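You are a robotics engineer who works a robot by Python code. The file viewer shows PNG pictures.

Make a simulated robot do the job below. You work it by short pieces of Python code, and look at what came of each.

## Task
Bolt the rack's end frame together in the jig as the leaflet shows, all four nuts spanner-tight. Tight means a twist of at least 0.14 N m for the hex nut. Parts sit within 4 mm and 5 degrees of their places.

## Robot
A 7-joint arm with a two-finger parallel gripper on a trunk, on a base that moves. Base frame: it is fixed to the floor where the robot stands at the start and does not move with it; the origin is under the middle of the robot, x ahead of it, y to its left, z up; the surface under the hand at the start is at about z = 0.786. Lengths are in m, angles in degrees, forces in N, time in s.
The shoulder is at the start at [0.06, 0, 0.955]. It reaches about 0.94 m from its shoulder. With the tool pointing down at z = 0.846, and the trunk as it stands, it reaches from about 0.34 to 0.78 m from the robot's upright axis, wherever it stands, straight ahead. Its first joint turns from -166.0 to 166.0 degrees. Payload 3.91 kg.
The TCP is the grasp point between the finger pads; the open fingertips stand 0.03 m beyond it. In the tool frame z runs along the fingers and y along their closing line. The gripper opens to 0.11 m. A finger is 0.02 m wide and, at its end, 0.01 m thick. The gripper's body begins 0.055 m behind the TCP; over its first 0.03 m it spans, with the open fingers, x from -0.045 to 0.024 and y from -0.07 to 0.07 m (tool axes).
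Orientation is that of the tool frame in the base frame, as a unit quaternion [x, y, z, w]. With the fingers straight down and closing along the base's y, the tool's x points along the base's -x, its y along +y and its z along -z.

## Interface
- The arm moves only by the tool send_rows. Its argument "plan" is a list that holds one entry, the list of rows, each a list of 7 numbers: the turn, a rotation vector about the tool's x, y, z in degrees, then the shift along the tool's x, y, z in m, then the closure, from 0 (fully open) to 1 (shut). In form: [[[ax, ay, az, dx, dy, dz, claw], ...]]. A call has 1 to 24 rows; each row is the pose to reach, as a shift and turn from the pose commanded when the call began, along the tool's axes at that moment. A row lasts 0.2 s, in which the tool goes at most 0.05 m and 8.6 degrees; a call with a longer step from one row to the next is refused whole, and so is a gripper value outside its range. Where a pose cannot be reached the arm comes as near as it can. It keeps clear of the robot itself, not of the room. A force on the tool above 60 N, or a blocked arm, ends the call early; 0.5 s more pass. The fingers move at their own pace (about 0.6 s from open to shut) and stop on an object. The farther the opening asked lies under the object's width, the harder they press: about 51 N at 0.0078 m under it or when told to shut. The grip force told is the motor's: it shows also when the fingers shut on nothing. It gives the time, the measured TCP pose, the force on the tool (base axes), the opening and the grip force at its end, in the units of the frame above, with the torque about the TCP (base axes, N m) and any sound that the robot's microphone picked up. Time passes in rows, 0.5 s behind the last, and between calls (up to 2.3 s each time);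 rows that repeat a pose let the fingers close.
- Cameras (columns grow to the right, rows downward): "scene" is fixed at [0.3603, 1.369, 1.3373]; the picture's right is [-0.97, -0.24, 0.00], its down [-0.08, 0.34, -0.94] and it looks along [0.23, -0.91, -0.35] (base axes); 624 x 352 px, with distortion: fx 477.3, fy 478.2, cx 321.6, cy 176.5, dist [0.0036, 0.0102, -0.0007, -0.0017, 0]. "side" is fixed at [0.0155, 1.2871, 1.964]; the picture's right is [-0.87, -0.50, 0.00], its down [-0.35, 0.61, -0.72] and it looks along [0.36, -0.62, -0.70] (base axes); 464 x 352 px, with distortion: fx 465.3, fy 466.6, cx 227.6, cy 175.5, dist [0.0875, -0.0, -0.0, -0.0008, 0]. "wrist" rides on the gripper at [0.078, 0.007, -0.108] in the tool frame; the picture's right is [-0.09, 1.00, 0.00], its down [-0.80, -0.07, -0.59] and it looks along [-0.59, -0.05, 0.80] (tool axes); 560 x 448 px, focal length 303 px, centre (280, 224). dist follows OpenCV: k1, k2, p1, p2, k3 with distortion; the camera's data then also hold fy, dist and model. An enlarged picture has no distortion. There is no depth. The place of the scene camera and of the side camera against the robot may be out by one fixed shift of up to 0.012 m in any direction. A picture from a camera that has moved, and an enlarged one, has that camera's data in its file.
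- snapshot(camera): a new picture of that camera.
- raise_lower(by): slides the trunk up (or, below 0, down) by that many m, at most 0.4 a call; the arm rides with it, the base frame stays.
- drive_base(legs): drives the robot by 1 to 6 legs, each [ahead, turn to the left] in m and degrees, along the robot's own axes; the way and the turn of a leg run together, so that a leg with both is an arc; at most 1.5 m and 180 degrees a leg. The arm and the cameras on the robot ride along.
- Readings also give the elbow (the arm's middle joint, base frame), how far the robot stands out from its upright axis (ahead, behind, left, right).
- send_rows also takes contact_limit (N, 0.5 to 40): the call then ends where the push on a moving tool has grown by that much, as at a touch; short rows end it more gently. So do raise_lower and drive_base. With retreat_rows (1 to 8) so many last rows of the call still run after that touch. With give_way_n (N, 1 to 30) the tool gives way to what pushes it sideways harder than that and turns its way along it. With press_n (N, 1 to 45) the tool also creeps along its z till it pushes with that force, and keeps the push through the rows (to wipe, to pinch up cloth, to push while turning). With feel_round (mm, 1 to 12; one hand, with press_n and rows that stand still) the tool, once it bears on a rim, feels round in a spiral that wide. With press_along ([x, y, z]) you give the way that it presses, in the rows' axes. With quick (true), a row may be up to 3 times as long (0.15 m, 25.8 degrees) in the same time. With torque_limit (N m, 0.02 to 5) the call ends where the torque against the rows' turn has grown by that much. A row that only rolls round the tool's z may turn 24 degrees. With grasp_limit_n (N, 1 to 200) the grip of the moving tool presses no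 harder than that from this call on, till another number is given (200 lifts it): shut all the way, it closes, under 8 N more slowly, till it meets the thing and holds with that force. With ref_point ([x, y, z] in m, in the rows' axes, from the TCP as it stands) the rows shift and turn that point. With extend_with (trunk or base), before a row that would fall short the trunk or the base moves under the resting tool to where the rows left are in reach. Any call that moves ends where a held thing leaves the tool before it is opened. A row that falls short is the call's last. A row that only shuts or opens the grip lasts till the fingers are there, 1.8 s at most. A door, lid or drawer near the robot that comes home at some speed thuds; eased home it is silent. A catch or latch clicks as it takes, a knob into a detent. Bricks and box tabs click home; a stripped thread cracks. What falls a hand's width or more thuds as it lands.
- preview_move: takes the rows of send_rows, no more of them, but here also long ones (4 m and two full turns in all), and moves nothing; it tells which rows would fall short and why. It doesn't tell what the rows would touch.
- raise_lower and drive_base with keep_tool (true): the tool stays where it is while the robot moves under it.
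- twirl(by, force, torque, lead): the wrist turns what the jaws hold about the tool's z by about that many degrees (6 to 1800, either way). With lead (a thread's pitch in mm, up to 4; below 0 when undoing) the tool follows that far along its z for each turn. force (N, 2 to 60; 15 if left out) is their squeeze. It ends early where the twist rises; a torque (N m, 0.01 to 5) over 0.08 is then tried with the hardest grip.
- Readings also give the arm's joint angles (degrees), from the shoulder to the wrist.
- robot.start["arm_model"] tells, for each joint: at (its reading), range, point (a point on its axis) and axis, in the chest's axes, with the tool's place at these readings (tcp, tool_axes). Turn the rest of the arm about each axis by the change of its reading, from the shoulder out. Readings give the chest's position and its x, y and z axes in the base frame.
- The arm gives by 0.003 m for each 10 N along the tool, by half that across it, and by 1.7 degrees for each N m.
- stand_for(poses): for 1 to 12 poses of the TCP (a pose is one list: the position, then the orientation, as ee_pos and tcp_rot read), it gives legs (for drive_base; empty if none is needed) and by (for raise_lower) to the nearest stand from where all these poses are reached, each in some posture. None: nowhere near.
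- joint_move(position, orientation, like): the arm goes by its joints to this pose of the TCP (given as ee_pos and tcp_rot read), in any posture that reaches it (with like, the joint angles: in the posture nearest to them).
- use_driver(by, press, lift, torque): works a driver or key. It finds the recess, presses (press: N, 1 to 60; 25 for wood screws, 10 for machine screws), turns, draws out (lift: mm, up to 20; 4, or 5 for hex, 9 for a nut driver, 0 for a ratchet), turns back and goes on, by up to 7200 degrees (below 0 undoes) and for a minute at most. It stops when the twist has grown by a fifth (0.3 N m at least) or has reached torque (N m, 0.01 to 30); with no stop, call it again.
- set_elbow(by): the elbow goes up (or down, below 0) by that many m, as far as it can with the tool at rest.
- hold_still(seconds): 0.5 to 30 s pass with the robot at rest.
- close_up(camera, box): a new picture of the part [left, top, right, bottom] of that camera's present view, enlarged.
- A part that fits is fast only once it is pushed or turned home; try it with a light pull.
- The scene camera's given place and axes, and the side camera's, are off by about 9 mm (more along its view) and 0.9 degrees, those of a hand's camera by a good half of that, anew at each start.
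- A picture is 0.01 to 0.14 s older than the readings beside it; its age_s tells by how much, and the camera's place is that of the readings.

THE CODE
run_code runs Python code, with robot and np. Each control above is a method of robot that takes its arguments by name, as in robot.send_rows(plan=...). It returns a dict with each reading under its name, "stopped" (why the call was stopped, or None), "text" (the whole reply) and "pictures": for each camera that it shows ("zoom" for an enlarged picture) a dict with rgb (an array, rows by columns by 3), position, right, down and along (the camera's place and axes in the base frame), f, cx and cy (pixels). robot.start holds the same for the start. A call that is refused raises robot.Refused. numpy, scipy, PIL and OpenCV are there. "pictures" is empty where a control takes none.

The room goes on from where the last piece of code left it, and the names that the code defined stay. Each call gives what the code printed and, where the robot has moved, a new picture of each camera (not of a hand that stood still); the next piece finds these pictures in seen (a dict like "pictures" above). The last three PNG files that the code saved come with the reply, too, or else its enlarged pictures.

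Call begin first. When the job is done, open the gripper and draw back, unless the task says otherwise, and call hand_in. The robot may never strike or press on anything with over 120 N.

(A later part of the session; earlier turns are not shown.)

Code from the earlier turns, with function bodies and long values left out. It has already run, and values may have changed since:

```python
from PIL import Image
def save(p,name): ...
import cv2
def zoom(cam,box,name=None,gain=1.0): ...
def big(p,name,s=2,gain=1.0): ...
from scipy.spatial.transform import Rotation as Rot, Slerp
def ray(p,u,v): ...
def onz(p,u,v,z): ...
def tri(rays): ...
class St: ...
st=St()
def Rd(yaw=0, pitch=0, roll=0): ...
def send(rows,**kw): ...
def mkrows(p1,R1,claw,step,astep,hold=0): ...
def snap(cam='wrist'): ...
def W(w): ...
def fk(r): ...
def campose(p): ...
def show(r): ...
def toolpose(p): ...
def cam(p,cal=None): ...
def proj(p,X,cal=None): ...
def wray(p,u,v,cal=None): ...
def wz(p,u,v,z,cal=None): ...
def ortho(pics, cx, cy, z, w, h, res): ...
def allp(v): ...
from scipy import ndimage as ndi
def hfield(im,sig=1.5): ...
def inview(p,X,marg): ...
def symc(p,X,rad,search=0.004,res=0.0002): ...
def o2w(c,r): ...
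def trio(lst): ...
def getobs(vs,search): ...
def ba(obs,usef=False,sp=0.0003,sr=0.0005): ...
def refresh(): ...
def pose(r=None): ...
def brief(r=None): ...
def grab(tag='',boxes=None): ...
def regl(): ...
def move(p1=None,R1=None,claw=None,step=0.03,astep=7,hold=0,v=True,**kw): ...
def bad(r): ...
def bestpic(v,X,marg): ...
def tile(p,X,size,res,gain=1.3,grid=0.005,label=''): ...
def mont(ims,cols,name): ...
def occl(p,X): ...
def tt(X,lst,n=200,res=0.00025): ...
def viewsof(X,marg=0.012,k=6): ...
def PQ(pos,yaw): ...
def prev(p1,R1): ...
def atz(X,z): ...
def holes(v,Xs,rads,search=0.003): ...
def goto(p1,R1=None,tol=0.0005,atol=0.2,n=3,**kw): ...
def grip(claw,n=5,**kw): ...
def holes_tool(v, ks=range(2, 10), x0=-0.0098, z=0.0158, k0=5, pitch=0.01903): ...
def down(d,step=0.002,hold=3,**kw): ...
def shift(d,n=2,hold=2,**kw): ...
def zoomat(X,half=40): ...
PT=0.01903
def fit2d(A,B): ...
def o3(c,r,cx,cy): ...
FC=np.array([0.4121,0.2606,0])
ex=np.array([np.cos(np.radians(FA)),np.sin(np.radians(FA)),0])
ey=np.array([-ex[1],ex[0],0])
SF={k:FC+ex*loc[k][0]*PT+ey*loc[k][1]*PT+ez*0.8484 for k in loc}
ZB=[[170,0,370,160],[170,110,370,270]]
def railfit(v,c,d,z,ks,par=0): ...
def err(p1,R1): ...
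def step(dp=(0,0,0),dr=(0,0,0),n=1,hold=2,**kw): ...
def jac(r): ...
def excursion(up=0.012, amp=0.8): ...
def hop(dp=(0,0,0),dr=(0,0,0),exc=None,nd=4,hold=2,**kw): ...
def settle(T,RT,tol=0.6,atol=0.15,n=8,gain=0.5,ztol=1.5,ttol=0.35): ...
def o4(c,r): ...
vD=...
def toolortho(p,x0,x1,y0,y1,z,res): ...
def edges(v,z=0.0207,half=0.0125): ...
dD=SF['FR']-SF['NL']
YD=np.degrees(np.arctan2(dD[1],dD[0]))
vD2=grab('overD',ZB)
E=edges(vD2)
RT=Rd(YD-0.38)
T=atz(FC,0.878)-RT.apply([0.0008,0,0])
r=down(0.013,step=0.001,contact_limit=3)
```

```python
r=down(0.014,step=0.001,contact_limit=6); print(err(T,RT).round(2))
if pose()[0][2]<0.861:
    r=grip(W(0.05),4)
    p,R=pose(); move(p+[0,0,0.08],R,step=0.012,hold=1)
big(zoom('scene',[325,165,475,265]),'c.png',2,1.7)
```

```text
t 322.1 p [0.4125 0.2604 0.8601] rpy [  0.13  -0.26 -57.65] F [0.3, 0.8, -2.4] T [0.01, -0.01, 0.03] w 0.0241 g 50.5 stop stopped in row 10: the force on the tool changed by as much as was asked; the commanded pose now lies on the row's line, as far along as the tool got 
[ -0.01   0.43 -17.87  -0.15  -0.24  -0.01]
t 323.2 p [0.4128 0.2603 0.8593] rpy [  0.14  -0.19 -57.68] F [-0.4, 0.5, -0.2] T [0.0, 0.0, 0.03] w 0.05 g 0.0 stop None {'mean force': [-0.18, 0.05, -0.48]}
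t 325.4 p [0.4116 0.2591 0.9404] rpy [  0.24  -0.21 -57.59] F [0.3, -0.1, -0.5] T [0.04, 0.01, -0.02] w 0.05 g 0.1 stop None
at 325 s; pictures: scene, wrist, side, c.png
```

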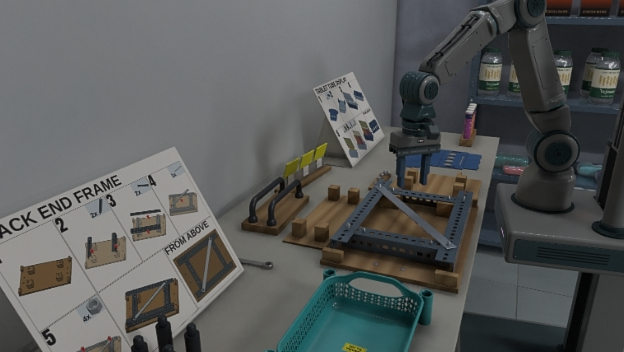

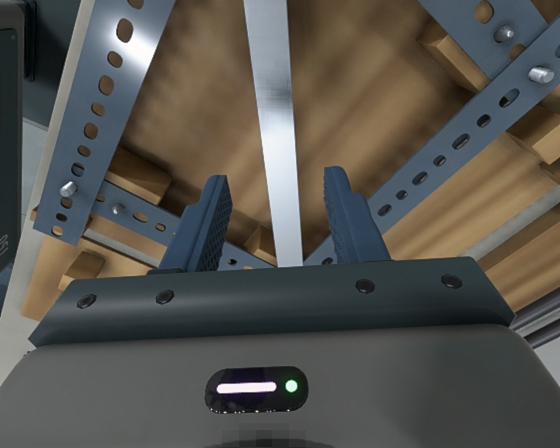

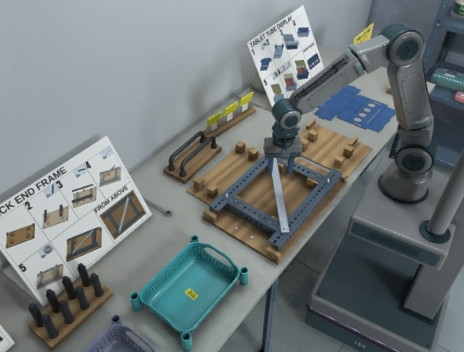

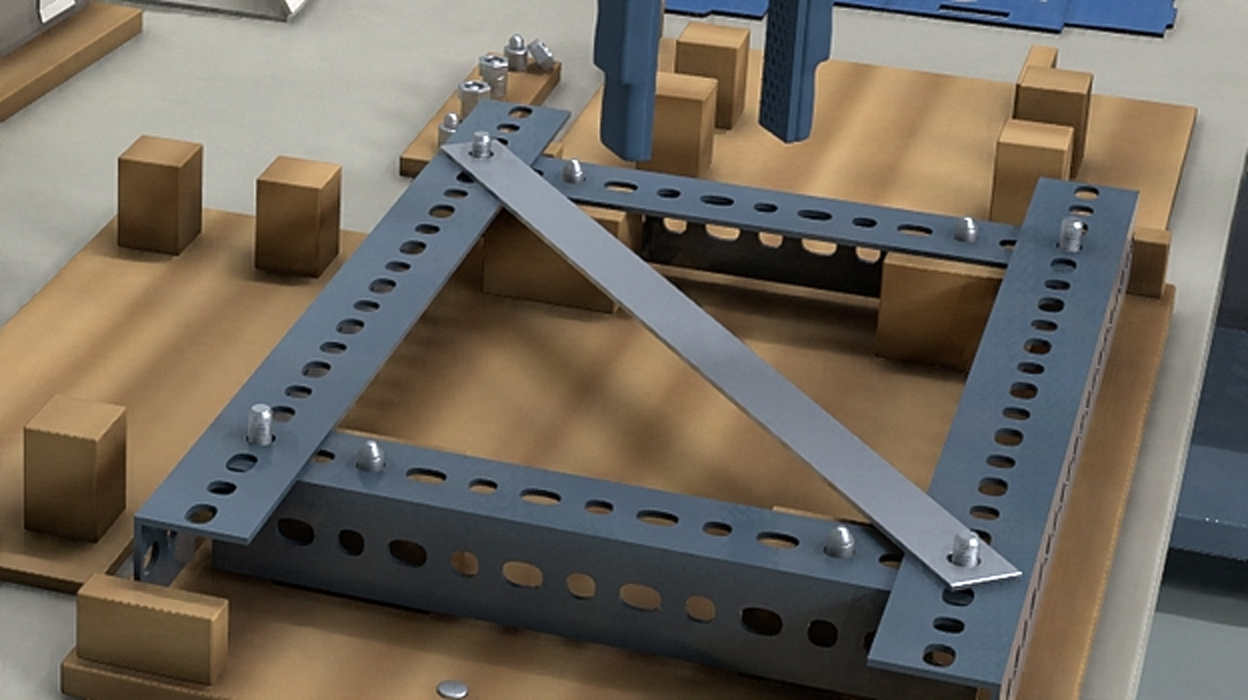

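```python
tp=FC-ey*7*PT-ex*0.02
move(atz(tp,0.94),Rd(-8),claw=W(0.013))
move(atz(tp,0.873),Rd(-8),step=0.01,hold=2)
v=grab('fing',[[230,130,330,210]]); big(v['z'][0],'a.png',1,1.5)
r=down(0.014,step=0.0007,contact_limit=3)
big(zoom('scene',[405,180,455,210]),'b.png',2,1.7)
r=down(0.003,step=0.0003,contact_limit=3)
p,R=pose(); move(p+[0,0,0.07],R,step=0.015)
nv=[]
NC=np.array([0.526,-0.066,0.805])
for pos,yaw in [([0.53,-0.066,0.885],-8),([0.575,-0.066,0.885],-8)]:
    move(atz(pos,0.93),Rd(yaw),claw=0)
    r=move(pos,Rd(yaw),hold=3,step=0.01)
    v=grab('nuts'); v['z']=[zoomat(NC+ey*d,40) for d in (0.055,0.018,-0.018,-0.055)]; nv.append(v)
Image.fromarray(np.vstack([ortho(allp(v),NC[0]-0.004,NC[1],0.8085,0.15,0.05,0.000125) for v in nv])).save('c.png')
```

```text
t 327.6 p [0.3743 0.1331 0.939 ] rpy [-0.29 -0.06 -8.08] F [-0.1, -0.1, 0.6] T [0.02, -0.02, -0.03] w 0.0134 g 0.0 stop None 
t 329.5 p [0.3736 0.1314 0.8738] rpy [ 0.15  0.2  -8.14] F [-0.1, -0.4, 1.0] T [0.01, 0.0, 0.01] w 0.0134 g 0.1 stop None {'mean force': [0.44, 0.06, -0.14]}
t 333.5 p [0.3742 0.1311 0.8651] rpy [ 0.12  0.18 -8.13] F [0.4, 0.6, 0.1] T [0.03, -0.04, -0.01] w 0.0134 g 0.9 stop stopped in row 17: the force on the tool changed by as much as was asked; the commanded pose now lies on the row's line, as far along as the tool got 
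t 334.7 p [0.3742 0.1312 0.8651] rpy [ 0.12  0.18 -8.13] F [-0.8, -0.7, 0.8] T [-0.05, 0.02, -0.03] w 0.0134 g 0.1 stop stopped in row 4: the force on the tool changed by as much as was asked; the commanded pose now lies on the row's line, as far along as the tool got 
t 336.1 p [0.3737 0.1316 0.9341] rpy [ 0.21  0.17 -8.1 ] F [-0.4, 0.1, 0.6] T [0.03, 0.0, -0.02] w 0.0134 g 0.0 stop None 
t 338.5 p [ 0.529  -0.0684  0.929 ] rpy [-0.09  0.3  -8.08] F [0.9, -0.2, 0.2] T [-0.01, 0.02, -0.01] w 0.1095 g 0.0 stop None 
t 340.3 p [ 0.5313 -0.0651  0.8858] rpy [ 0.09 -0.22 -8.  ] F [0.1, -0.5, -0.5] T [0.0, 0.01, -0.05] w 0.1095 g 0.0 stop None {'mean force': [-0.23, -0.09, -0.1]}
t 341.5 p [ 0.5736 -0.0652  0.9311] rpy [ 0.03 -0.23 -8.03] F [-1.1, -0.3, -0.4] T [-0.03, 0.02, 0.01] w 0.1095 g 0.0 stop None 
t 343.1 p [ 0.5748 -0.0646  0.8838] rpy [-0.12  0.25 -8.05] F [0.1, -0.4, 0.7] T [-0.03, -0.01, 0.01] w 0.1095 g 0.0 stop None {'mean force': [0.08, 0.19, 0.17]}
at 343 s; pictures: scene, wrist, side, a.png, b.png, c.png
```

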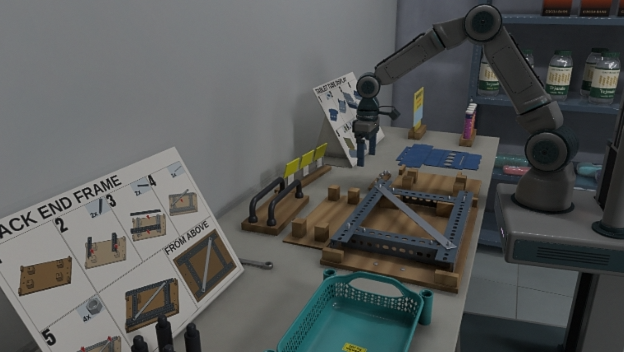

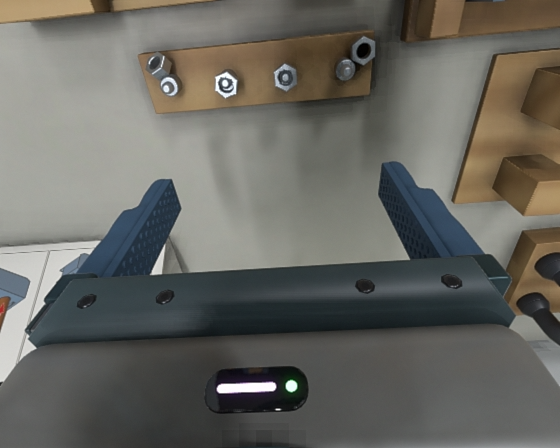

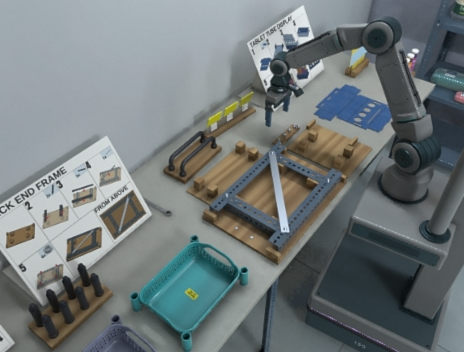

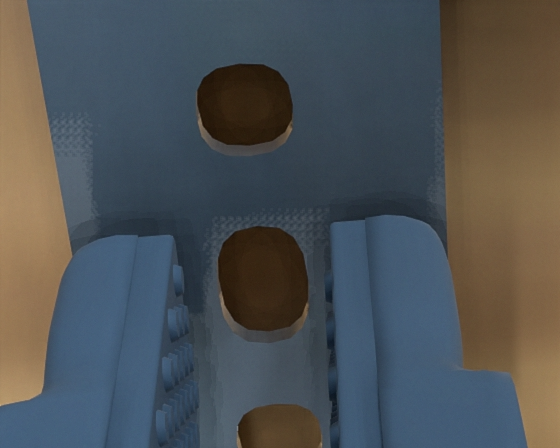

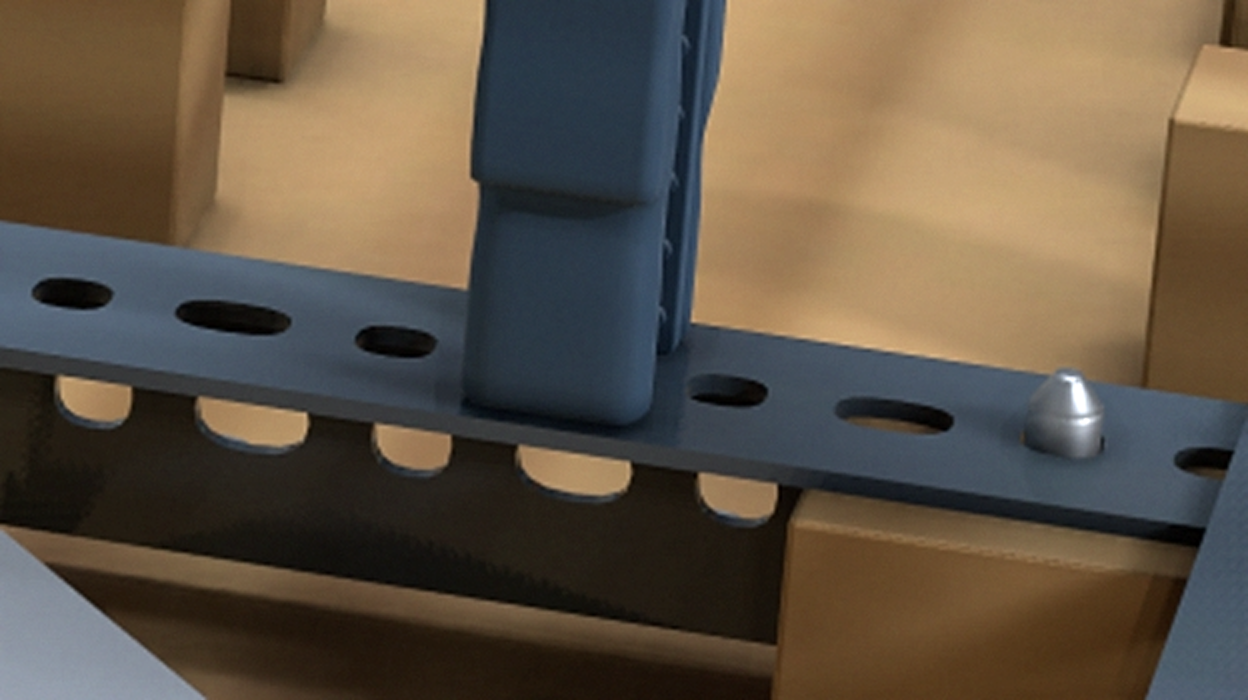

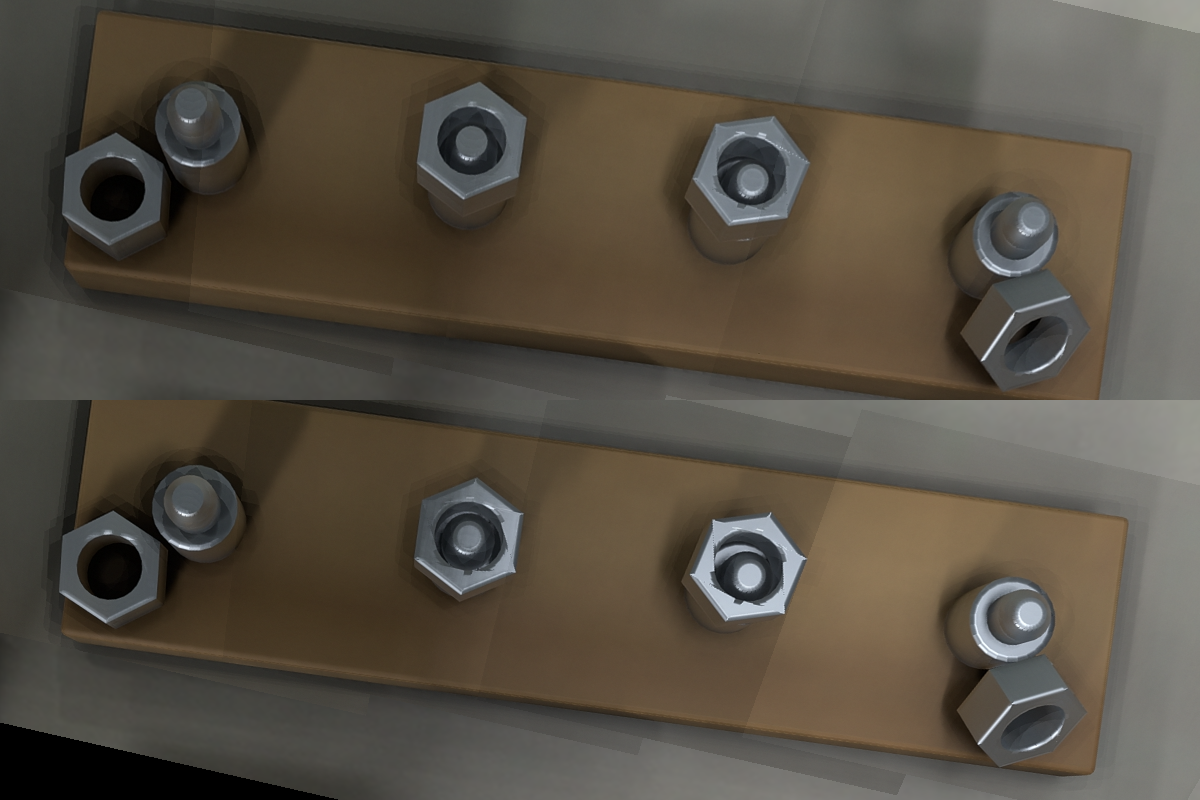

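```python
FT=0.032
from scipy.optimize import minimize
def hexpts(af=0.013,hole=0.0041,sides=range(6)):
    P=[];N=[]
    for k in sides:
        a=np.radians(30+60*k); n=np.array([np.cos(a),np.sin(a),0]); t=np.array([-n[1],n[0],0])
        for s in np.linspace(-0.0028,0.0028,9): P.append(n*af/2+t*s); N.append(n)
    if hole:
        for a in np.linspace(0,2*np.pi,36,endpoint=False):
            n=np.array([np.cos(a),np.sin(a),0]); P.append(n*hole); N.append(n)
    return np.array(P),np.array(N)
def circpts(rad):
    a=np.linspace(0,2*np.pi,48,endpoint=False); N=np.stack([np.cos(a),np.sin(a),0*a],1); return N*rad,N
def scorer(p,sig):
    a=np.log(p['rgb'].astype(np.float32)+15)
    gx=ndi.gaussian_filter(a,(sig,sig,0),order=(0,1,0))*sig; gy=ndi.gaussian_filter(a,(sig,sig,0),order=(1,0,0))*sig
    def sc(P,N,Nz=None):
        uv=proj(p,P); tz=np.cross(np.array([0,0,1.]) if Nz is None else Nz,N); t=proj(p,P+tz*1e-4)-uv; t/=np.linalg.norm(t,axis=1,keepdims=True)
        m=uv[:,None,:].astype(np.float32)
        g=cv2.remap(gx,m[...,0],m[...,1],cv2.INTER_LINEAR)[:,0]*t[:,1:2]-cv2.remap(gy,m[...,0],m[...,1],cv2.INTER_LINEAR)[:,0]*t[:,0:1]
        g=np.linalg.norm(g,axis=1); return np.mean(g/(g+0.12))
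    return sc
def fitshape(p,X,yaw,shape,search=0.002,ysearch=0,freez=False,Rb=None):
    P,N=shape; X=np.array(X,float); Rb=Rb or Rot.identity(); nz=Rb.apply([0,0,1.])
    o=cam(p)[0]; dv=(X-o)/abs((X-o)[2])
    def f(x,sc):
        Q=Rb*Rot.from_euler('z',x[2],degrees=True); C=X+Rb.apply([x[0]*1e-3,x[1]*1e-3,0])+(dv*x[3]*1e-3 if len(x)>3 else 0)
        return -sc(C+Q.apply(P),Q.apply(N),nz)
    s1=scorer(p,2.5); g=np.arange(-search*1000,search*1000+0.01,0.33)
    best=min(((f([a,b,y],s1),a,b,y) for a in g for b in g for y in (np.arange(yaw-ysearch,yaw+ysearch+0.1,6) if ysearch else [yaw])))
    x=list(best[1:])+([0] if freez else []); s2=scorer(p,1.3)
    for sc in (s1,s2):
        sim=np.array([x]+[np.array(x)+np.eye(len(x))[i]*[0.2,0.2,2,2][i] for i in range(len(x))])
        rs=minimize(f,x,args=(sc,),method='Nelder-Mead',options=dict(initial_simplex=sim,xatol=0.01,fatol=1e-5)); x=rs.x
    C=X+Rb.apply([x[0]*1e-3,x[1]*1e-3,0])+(dv*x[3]*1e-3 if len(x)>3 else 0)
    return C,x[2],-rs.fun
def overlay(p,C,yaw,shape,Rb=None,gain=1.4):
    im=np.clip(p['rgb']*gain,0,255).astype(np.uint8).copy(); Q=(Rb or Rot.identity())*Rot.from_euler('z',yaw,degrees=True)
    for u,v in proj(p,C+Q.apply(shape[0])): cv2.circle(im,(int(round(u)),int(round(v))),1,(255,0,0),-1)
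    return im
HEX=hexpts()
def o5(c,r): return np.array([NC[0]-0.004+(199.5-r)*0.000125,NC[1]+(599.5-c)*0.000125,0.8085])
NUT={}; ims=[]
for nm,i,(c,r),z,yaw in [('A',0,(112,166),0.797,-1),('2',1,(468,136),0.8085,-8),('3',2,(747,166),0.8085,-23)]:
    o=cam(nv[1]['pic'])[0]; d=o5(c,r)-o; X=o+d*(z-o[2])/d[2]; rays=[]
    for v in nv:
        p=v['z'][i]; C,y,s=fitshape(p,X,yaw,HEX,freez=True); print(nm,C,y,s); ims.append(overlay(p,C,y,HEX))
    NUT[nm]=(C,y)
mont(ims,2,'a.png')
```

```text
A [ 0.527  -0.0031  0.7988] -3.8424391751353344 0.8003616587836684
A [ 0.5277 -0.0027  0.7989] -3.404767516324428 0.7929926257434112
2 [ 0.5292 -0.0499  0.8091] -7.645384906550691 0.7431357272169632
2 [ 0.5303 -0.0497  0.807 ] -7.682234673643192 0.6066426772432035
3 [ 0.5253 -0.0847  0.8093] -22.71261579260257 0.7055669074808136
3 [ 0.5276 -0.0867  0.7977] -22.773946174527726 0.6170011027488559
at 343 s; pictures: a.png
```

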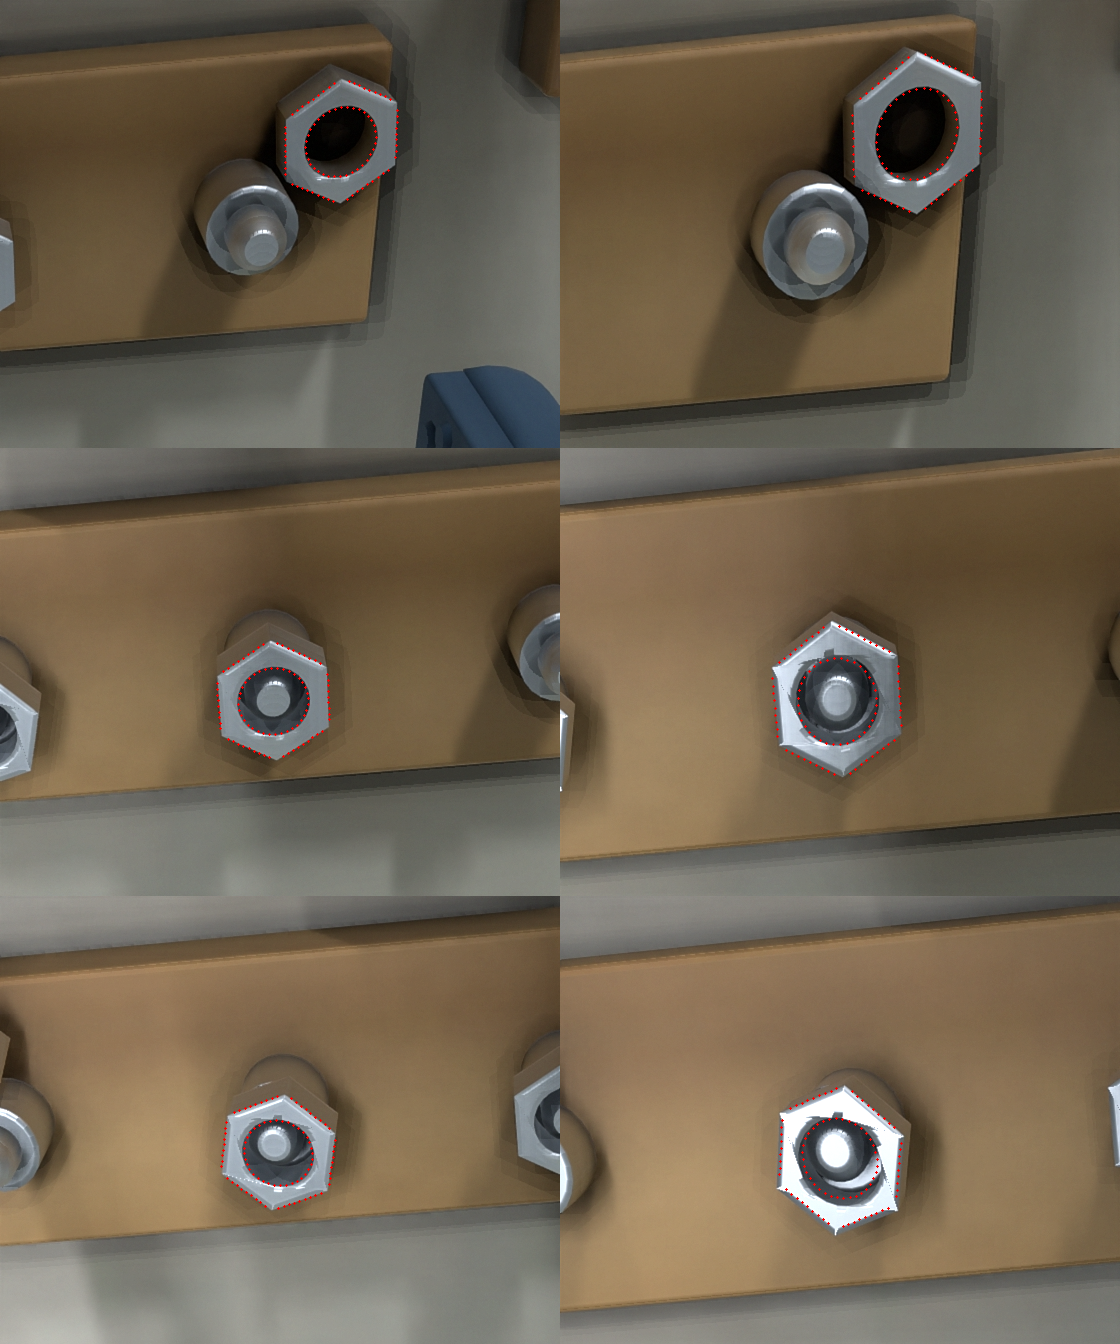

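```python
NB=[232,140,322,212]
def nut_tool(zt,x0=(0,0),yaw=0,search=0.002,ysearch=0,freez=True,name=None):
    p0=refresh(); p=zoom('wrist',NB); pt,Rt=toolpose(p); Rb=Rt*Rot.from_euler('x',180,degrees=True)
    C,y,s=fitshape(p,pt+Rt.apply([x0[0],x0[1],zt]),yaw,HEX,search,ysearch,freez,Rb)
    c=Rt.inv().apply(C-pt); print('nut in tool',(c*1000).round(2),'turn',round(y,1),'score',round(s,2),'world',C)
    if name: Image.fromarray(overlay(p,C,y,HEX,Rb)).save(name)
    return c,C,y,p
N2=np.array([0.5297,-0.0498,0.809]); RT=Rd(-7.7)
move(atz(N2,0.885),RT,claw=W(0.022),hold=1)
T=atz(N2,0.846); move(T,RT,step=0.006,hold=2,contact_limit=3)
c,C,y,p=nut_tool(pose()[0][2]-0.809,name='a.png')
```

```text
t 344.0 p [ 0.5285 -0.0513  0.886 ] rpy [ 0.09 -0.08 -7.63] F [0.4, 0.5, -0.1] T [0.0, 0.01, -0.03] w 0.0215 g 0.1 stop None 
t 346.2 p [ 0.5309 -0.0501  0.8445] rpy [-0.07 -0.15 -7.47] F [-1.2, -0.1, -0.6] T [-0.02, -0.04, -0.02] w 0.0215 g 0.0 stop None {'mean force': [0.54, 0.06, -0.08]}
nut in tool [ 2.23 -0.03 35.81] turn -0.1 score 0.7 world [ 0.5288 -0.0499  0.8087]
at 346 s; pictures: scene, wrist, side, a.png
```

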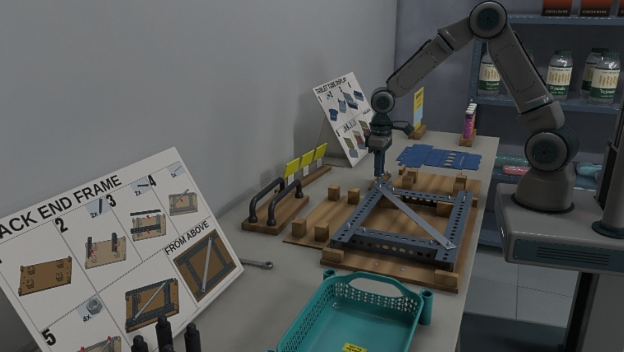

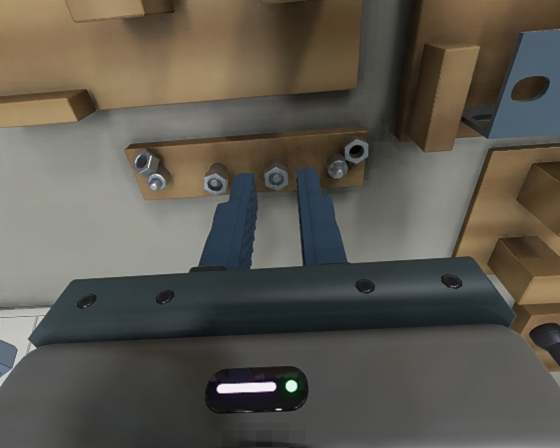

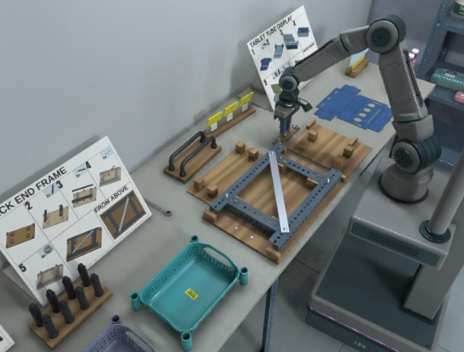

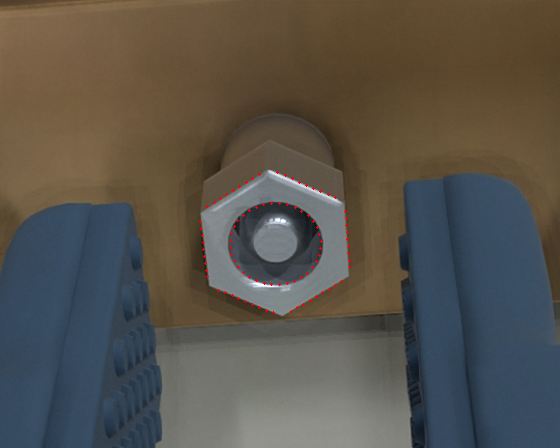

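```python
def tstep(d,n=1,hold=2,dr=(0,0,0),**kw):
    rows=[list(np.array(dr)*i/n)+list(np.array(d)*i/n)+[st.claw] for i in range(1,n+1)]
    return send(rows+[rows[-1]]*hold,**kw)
def centre_on_nut(ztop,zt=0.0275,xt=0.0,n=8,tolx=0.0004,toly=0.0008,tolz=0.0006,name='a.png',c0=(0,0)):
    for i in range(n):
        zrel=pose()[0][2]-ztop
        c,C,y,p=nut_tool(zrel,x0=c0,search=0.003,freez=False,name=name); c0=(xt,0)
        e=c-np.array([xt,0,zt])
        if abs(e[0])<tolx and abs(e[1])<toly and abs(e[2])<tolz: return c
        g=1.0 if np.linalg.norm(e)>0.003 else 0.6
        r=tstep(e*g,n=max(1,int(np.linalg.norm(e)/0.002)),contact_limit=4)
        if bad(r): brief(); return None
    return None
c=centre_on_nut(0.8088); brief()
big(zoom('scene',[365,165,405,195]),'b.png',1,1.7)
```

```text
nut in tool [ 2.28 -0.03 35.71] turn -0.2 score 0.7 world [ 0.5287 -0.0498  0.8088]
nut in tool [ 0.96 -0.42 29.29] turn -0.1 score 0.69 world [ 0.5293 -0.05    0.8088]
nut in tool [-0.1  -0.05 28.49] turn -0.1 score 0.69 world [ 0.5294 -0.0492  0.8088]
nut in tool [ 0.17 -0.09 27.02] turn 0.1 score 0.69 world [ 0.5301 -0.05    0.8088]
t 349.2 p [ 0.5303 -0.0499  0.8358] rpy [ 0.   -0.09 -7.55] F [-0.1, -0.7, 0.3] T [0.02, 0.0, -0.02] w 0.0215 g 0.0 stop None {'mean force': [0.49, 0.0, -0.09]}
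at 349 s; pictures: scene, wrist, side, a.png, b.png
```

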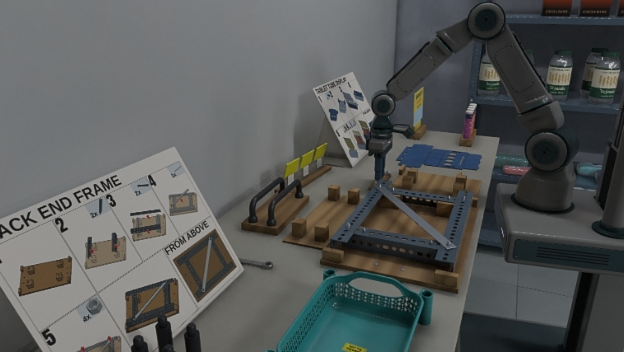

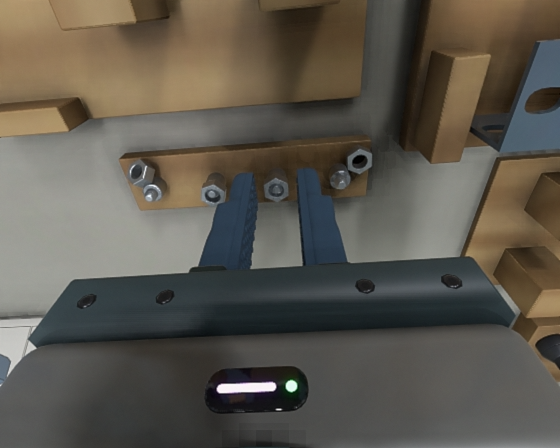

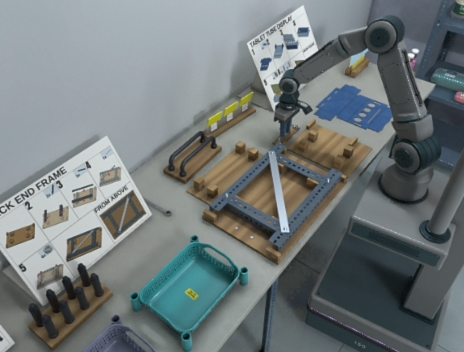

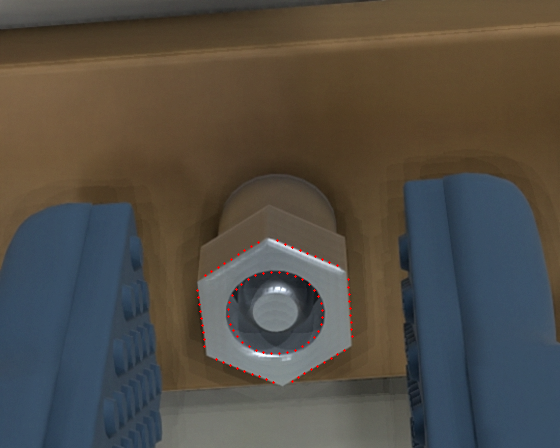

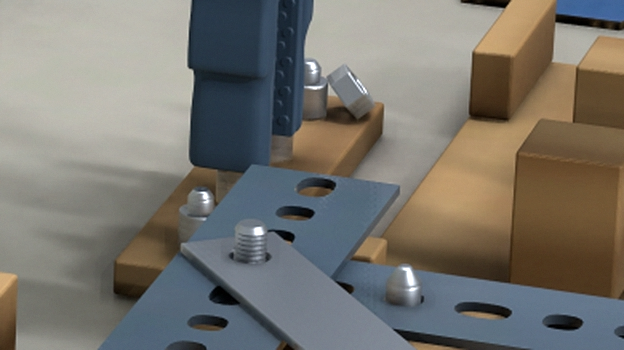

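```python
r=grip(1.0,7,grasp_limit_n=25)
c,C,y,p=nut_tool(0.027,freez=False)
tstep([0,0,-0.012],n=6,hold=1); brief()
tstep([0,0,-0.05],n=4,hold=2); brief()
c,C,y,p=nut_tool(0.027,freez=True,name='a.png')
big(zoom('scene',[362,148,402,178]),'b.png',2,1.7)
```

```text
t 351.5 p [ 0.5306 -0.0498  0.836 ] rpy [-0.04 -0.06 -7.53] F [0.5, -0.2, -0.5] T [0.01, 0.02, -0.01] w 0.0124 g 19.7 stop None {'mean force': [0.16, -0.03, -0.18]}
nut in tool [ 0.11  0.29 27.  ] turn -1.5 score 0.61 world [ 0.5306 -0.0495  0.809 ]
t 353.2 p [ 0.5281 -0.0491  0.8469] rpy [ 0.   -0.01 -7.5 ] F [-0.2, 0.6, 0.3] T [0.01, -0.01, 0.01] w 0.0121 g 24.7 stop None 
t 354.5 p [ 0.5294 -0.0491  0.8977] rpy [-0.06 -0.04 -7.54] F [0.4, 0.5, -0.7] T [0.02, -0.03, -0.02] w 0.0121 g 24.6 stop None {'mean force': [-0.22, 0.07, 0.66]}
nut in tool [ 0.1   0.37 27.04] turn 0.2 score 0.46 world [ 0.5293 -0.0488  0.8706]
at 355 s; pictures: scene, wrist, side, a.png, b.png
```

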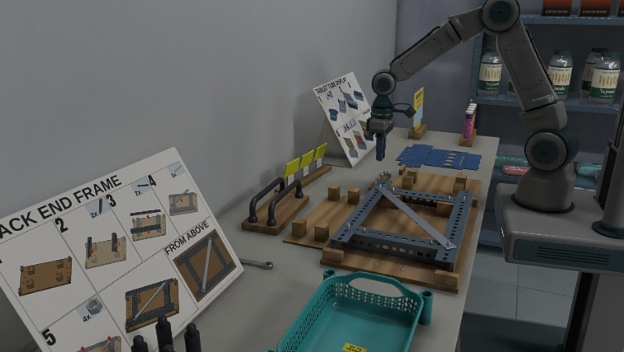

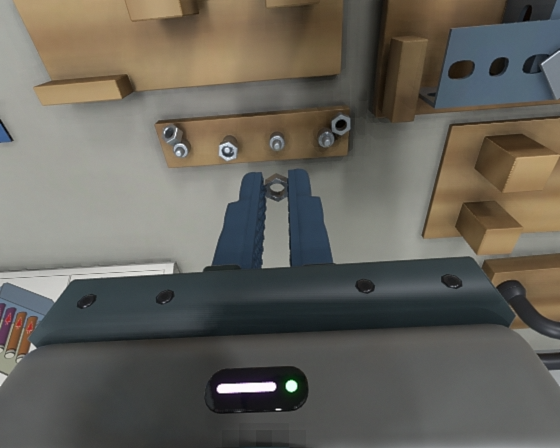

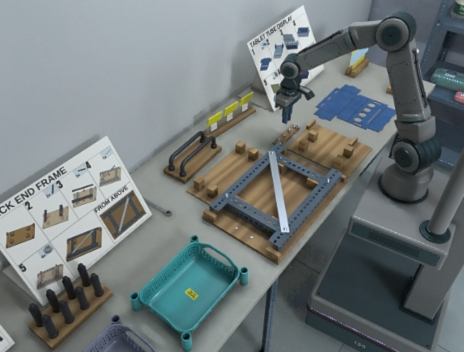

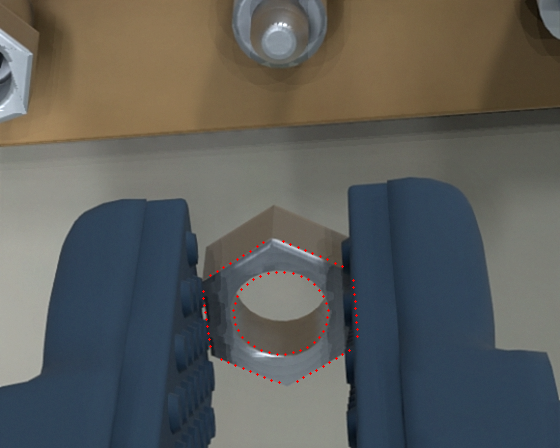

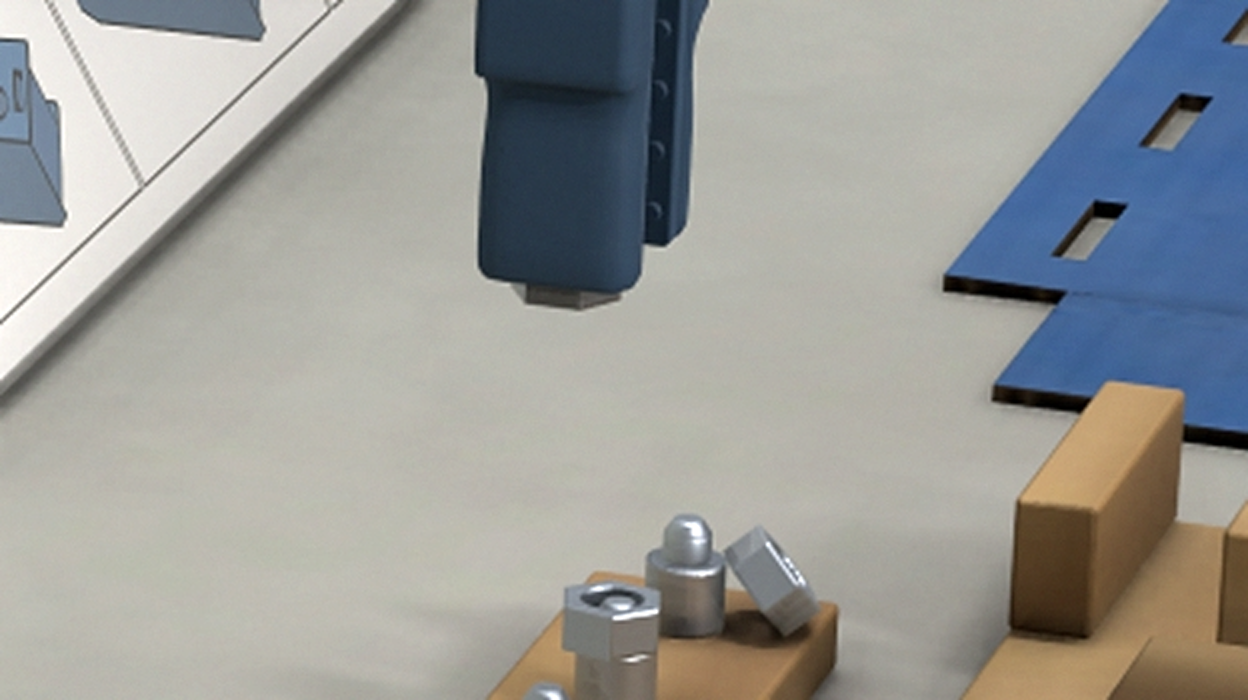

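```python
CIRC=circpts(0.003)
def stud_look(X,name=None,search=0.003,half=36):
    p0=refresh(); p=zoomat(X,half); C,y,s=fitshape(p,X,0,CIRC,search); pt,Rt=toolpose(p)
    print('stud',C,'in tool',(Rt.inv().apply(C-pt)*1000).round(2),round(s,2))
    o=cam(p)[0]; return C,(o,(C-o)/np.linalg.norm(C-o)),overlay(p,C,0,CIRC)
def approach_stud(k,yaw):
    X=atz(SF[k],0.8475); RT=Rd(yaw); rays=[];ims=[]
    move(atz(X-RT.apply([0.05,0,0]),0.90),RT,step=0.02,hold=3); C,ry,im=stud_look(X); rays.append(ry); ims.append(im)
    move(atz(X-RT.apply([0.012,0,0]),0.893),RT,step=0.01,hold=3); C,ry,im=stud_look(X); rays.append(ry); ims.append(im)
    print(tri(rays),st.r['joint angles']); mont(ims,2,'a.png'); return rays
move([0.52,0.1,0.93],Rd(30),step=0.025)
move([0.53,0.3,0.93],Rd(100),step=0.025)
rays=approach_stud('FL',150)
```

```text
t 356.4 p [0.5204 0.0998 0.9285] rpy [ 0.01 -0.   29.63] F [0.3, -0.5, -0.1] T [-0.02, -0.01, 0.0] w 0.0121 g 24.2 stop None 
t 359.0 p [0.5277 0.3008 0.9298] rpy [  0.2    0.2  100.37] F [0.2, -1.3, -0.3] T [0.04, -0.01, -0.01] w 0.0121 g 24.8 stop None 
t 361.2 p [0.5029 0.4017 0.9014] rpy [  0.07  -0.2  149.9 ] F [-0.3, -0.1, -0.2] T [0.01, 0.04, -0.01] w 0.0121 g 25.1 stop None {'mean force': [0.14, -0.04, -0.26]}
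stud [0.5448 0.3772 0.8475] in tool [48.72  0.11 53.7 ] 0.73
t 362.7 p [0.5322 0.3834 0.8934] rpy [ -0.28   0.11 149.8 ] F [0.0, 0.1, -0.4] T [0.03, 0.01, 0.0] w 0.0121 g 25.0 stop None {'mean force': [0.36, 0.04, 0.06]}
stud [0.5441 0.3766 0.8475] in tool [13.66  0.16 45.92] 0.57
(array([0.5447, 0.3767, 0.8485]), [0.00046868913056063674, 0.0004686891305607481]) [-7.7, 54.3, 59.4, 75.7, -46.5, 74.8, -82.4]
at 363 s; pictures: scene, wrist, side, a.png
```

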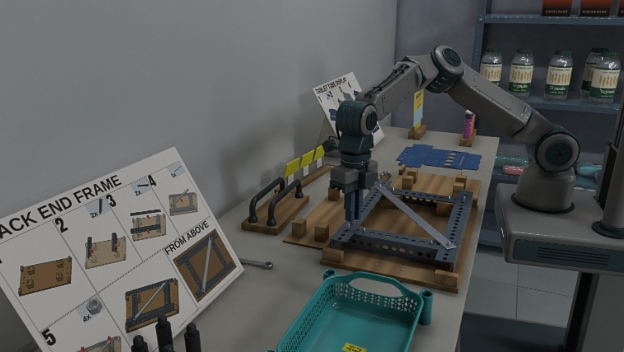

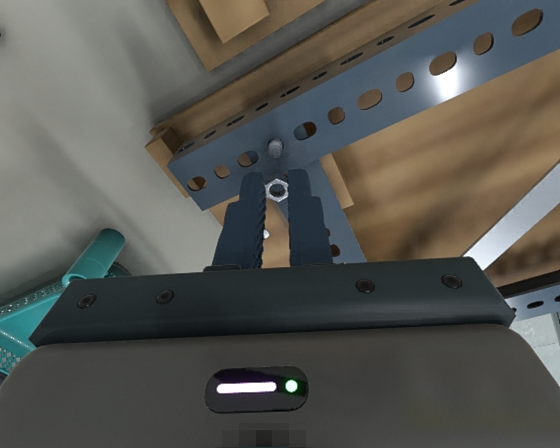

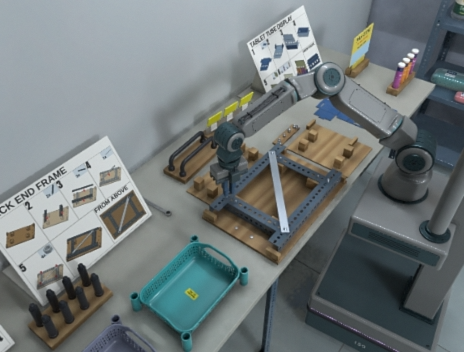

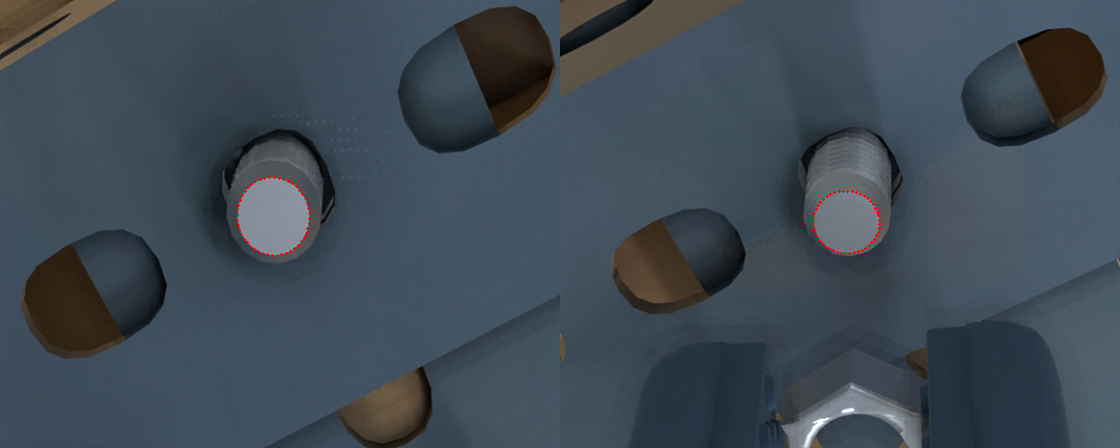

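```python
RT=Rd(150); SX=np.array([0.5446,0.3767,0.8485]); T=atz(SX,0.8865)-RT.apply([0.0001,0.0002,0])
move(T,RT,step=0.004,hold=2,contact_limit=3)
settle(T,RT,tol=0.45,atol=5,ztol=1.5,ttol=0.4,n=10)
save(zoom('wrist',NB),'a.png')
r=down(0.008,step=0.0006,contact_limit=3); print(err(T,RT).round(2))
c,C,y,p=nut_tool(0.027,freez=False,name='b.png')
big(zoom('scene',[335,213,375,240]),'c.png',2,1.7)
```

```text
t 364.1 p [0.5439 0.3767 0.8867] rpy [  0.1   -0.24 150.31] F [0.4, 0.5, -1.0] T [0.01, 0.02, 0.02] w 0.0121 g 24.8 stop None {'mean force': [0.31, -0.31, 0.17]}
settled 9 [ 0.19  0.39 -0.69  0.11  0.02  0.21]
t 374.8 p [0.5458 0.3771 0.8781] rpy [ -0.01   0.09 150.2 ] F [-0.5, -0.9, 0.1] T [0.01, -0.03, 0.04] w 0.0121 g 25.5 stop None {'mean force': [0.26, -1.04, -0.12]}
[ 1.18  0.22 -8.42 -0.04 -0.08  0.2 ]
nut in tool [-0.86  0.78 27.  ] turn 4.9 score 0.36 world [0.5447 0.3769 0.8511]
at 375 s; pictures: scene, wrist, side, a.png, b.png, c.png
```

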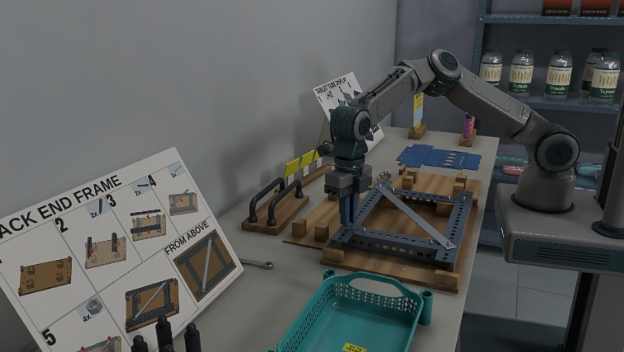

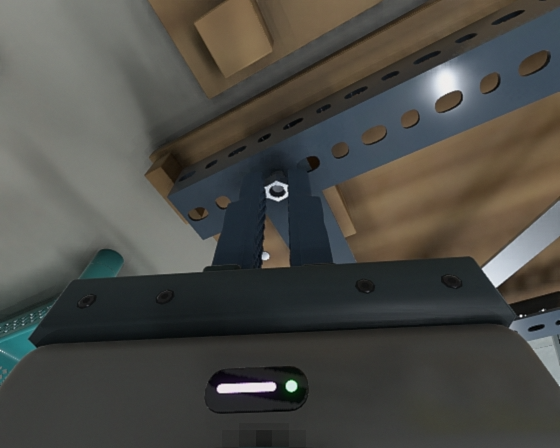

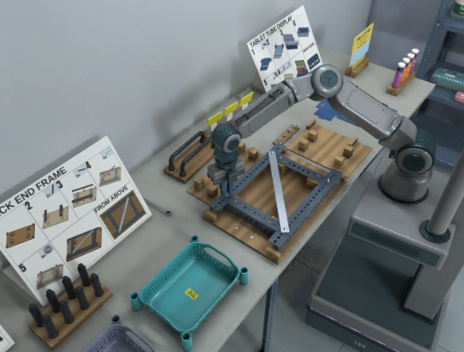

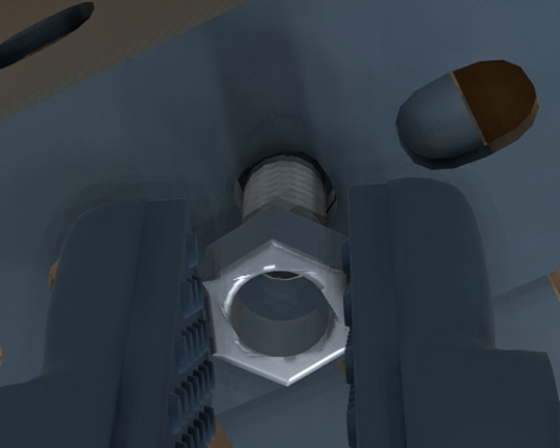

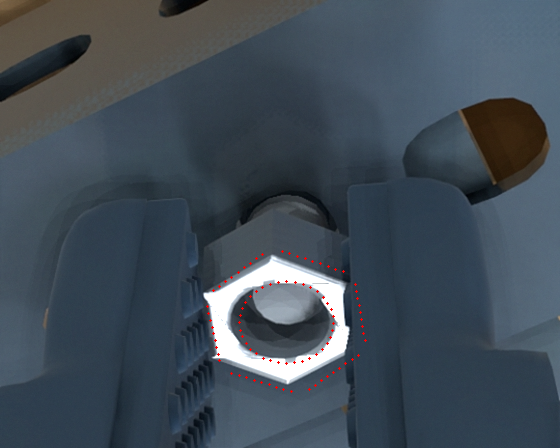

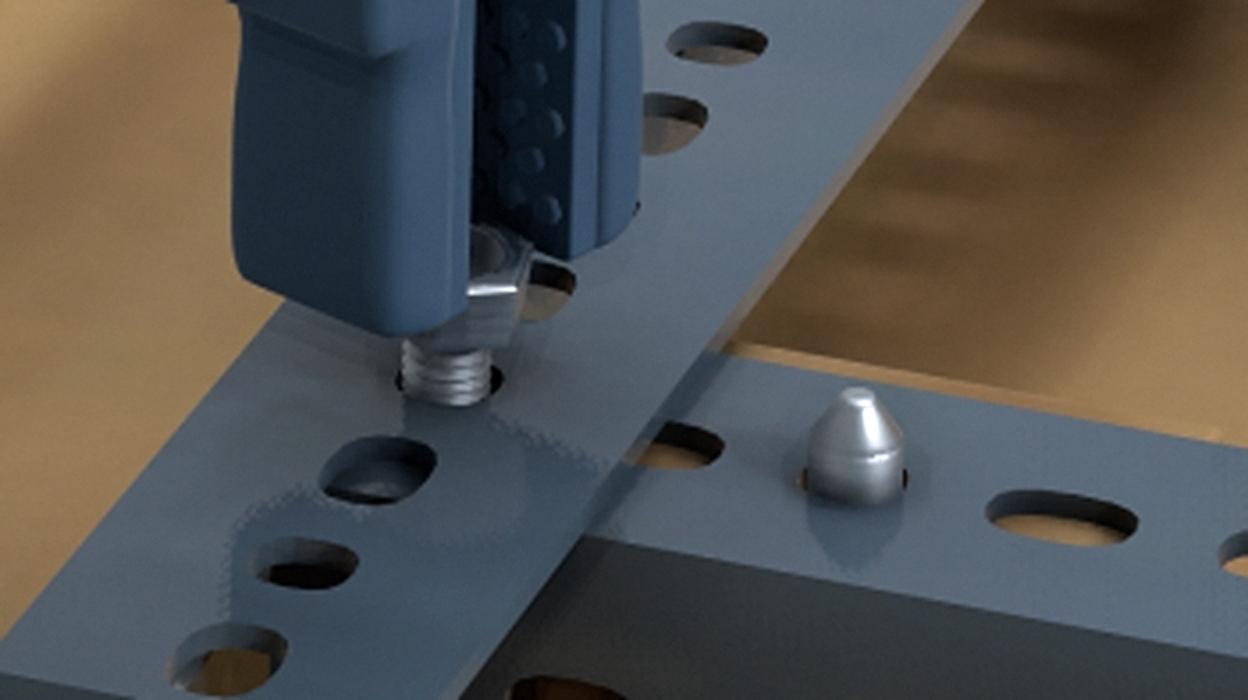

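```python
p=zoom('wrist',NB); pt,Rt=toolpose(p)
def tray(p,u,v,zt):
    pt,Rt=toolpose(p); o,d=wray(p,u,v); o=Rt.inv().apply(o-pt); d=Rt.inv().apply(d); return o+d*(zt-o[2])/d[2]
for z in (0.847,0.8485): print(z,tray(p,286,296,pt[2]-z)*1000)
big(p,'a.png',2,1.3)
big(zoom('side',[218,168,258,200]),'b.png',2,1.3)
```

```text
0.847 [-0.5043  0.7553 31.0847]
0.8485 [ 0.3421  0.8443 29.5847]
at 375 s; pictures: a.png, b.png
```

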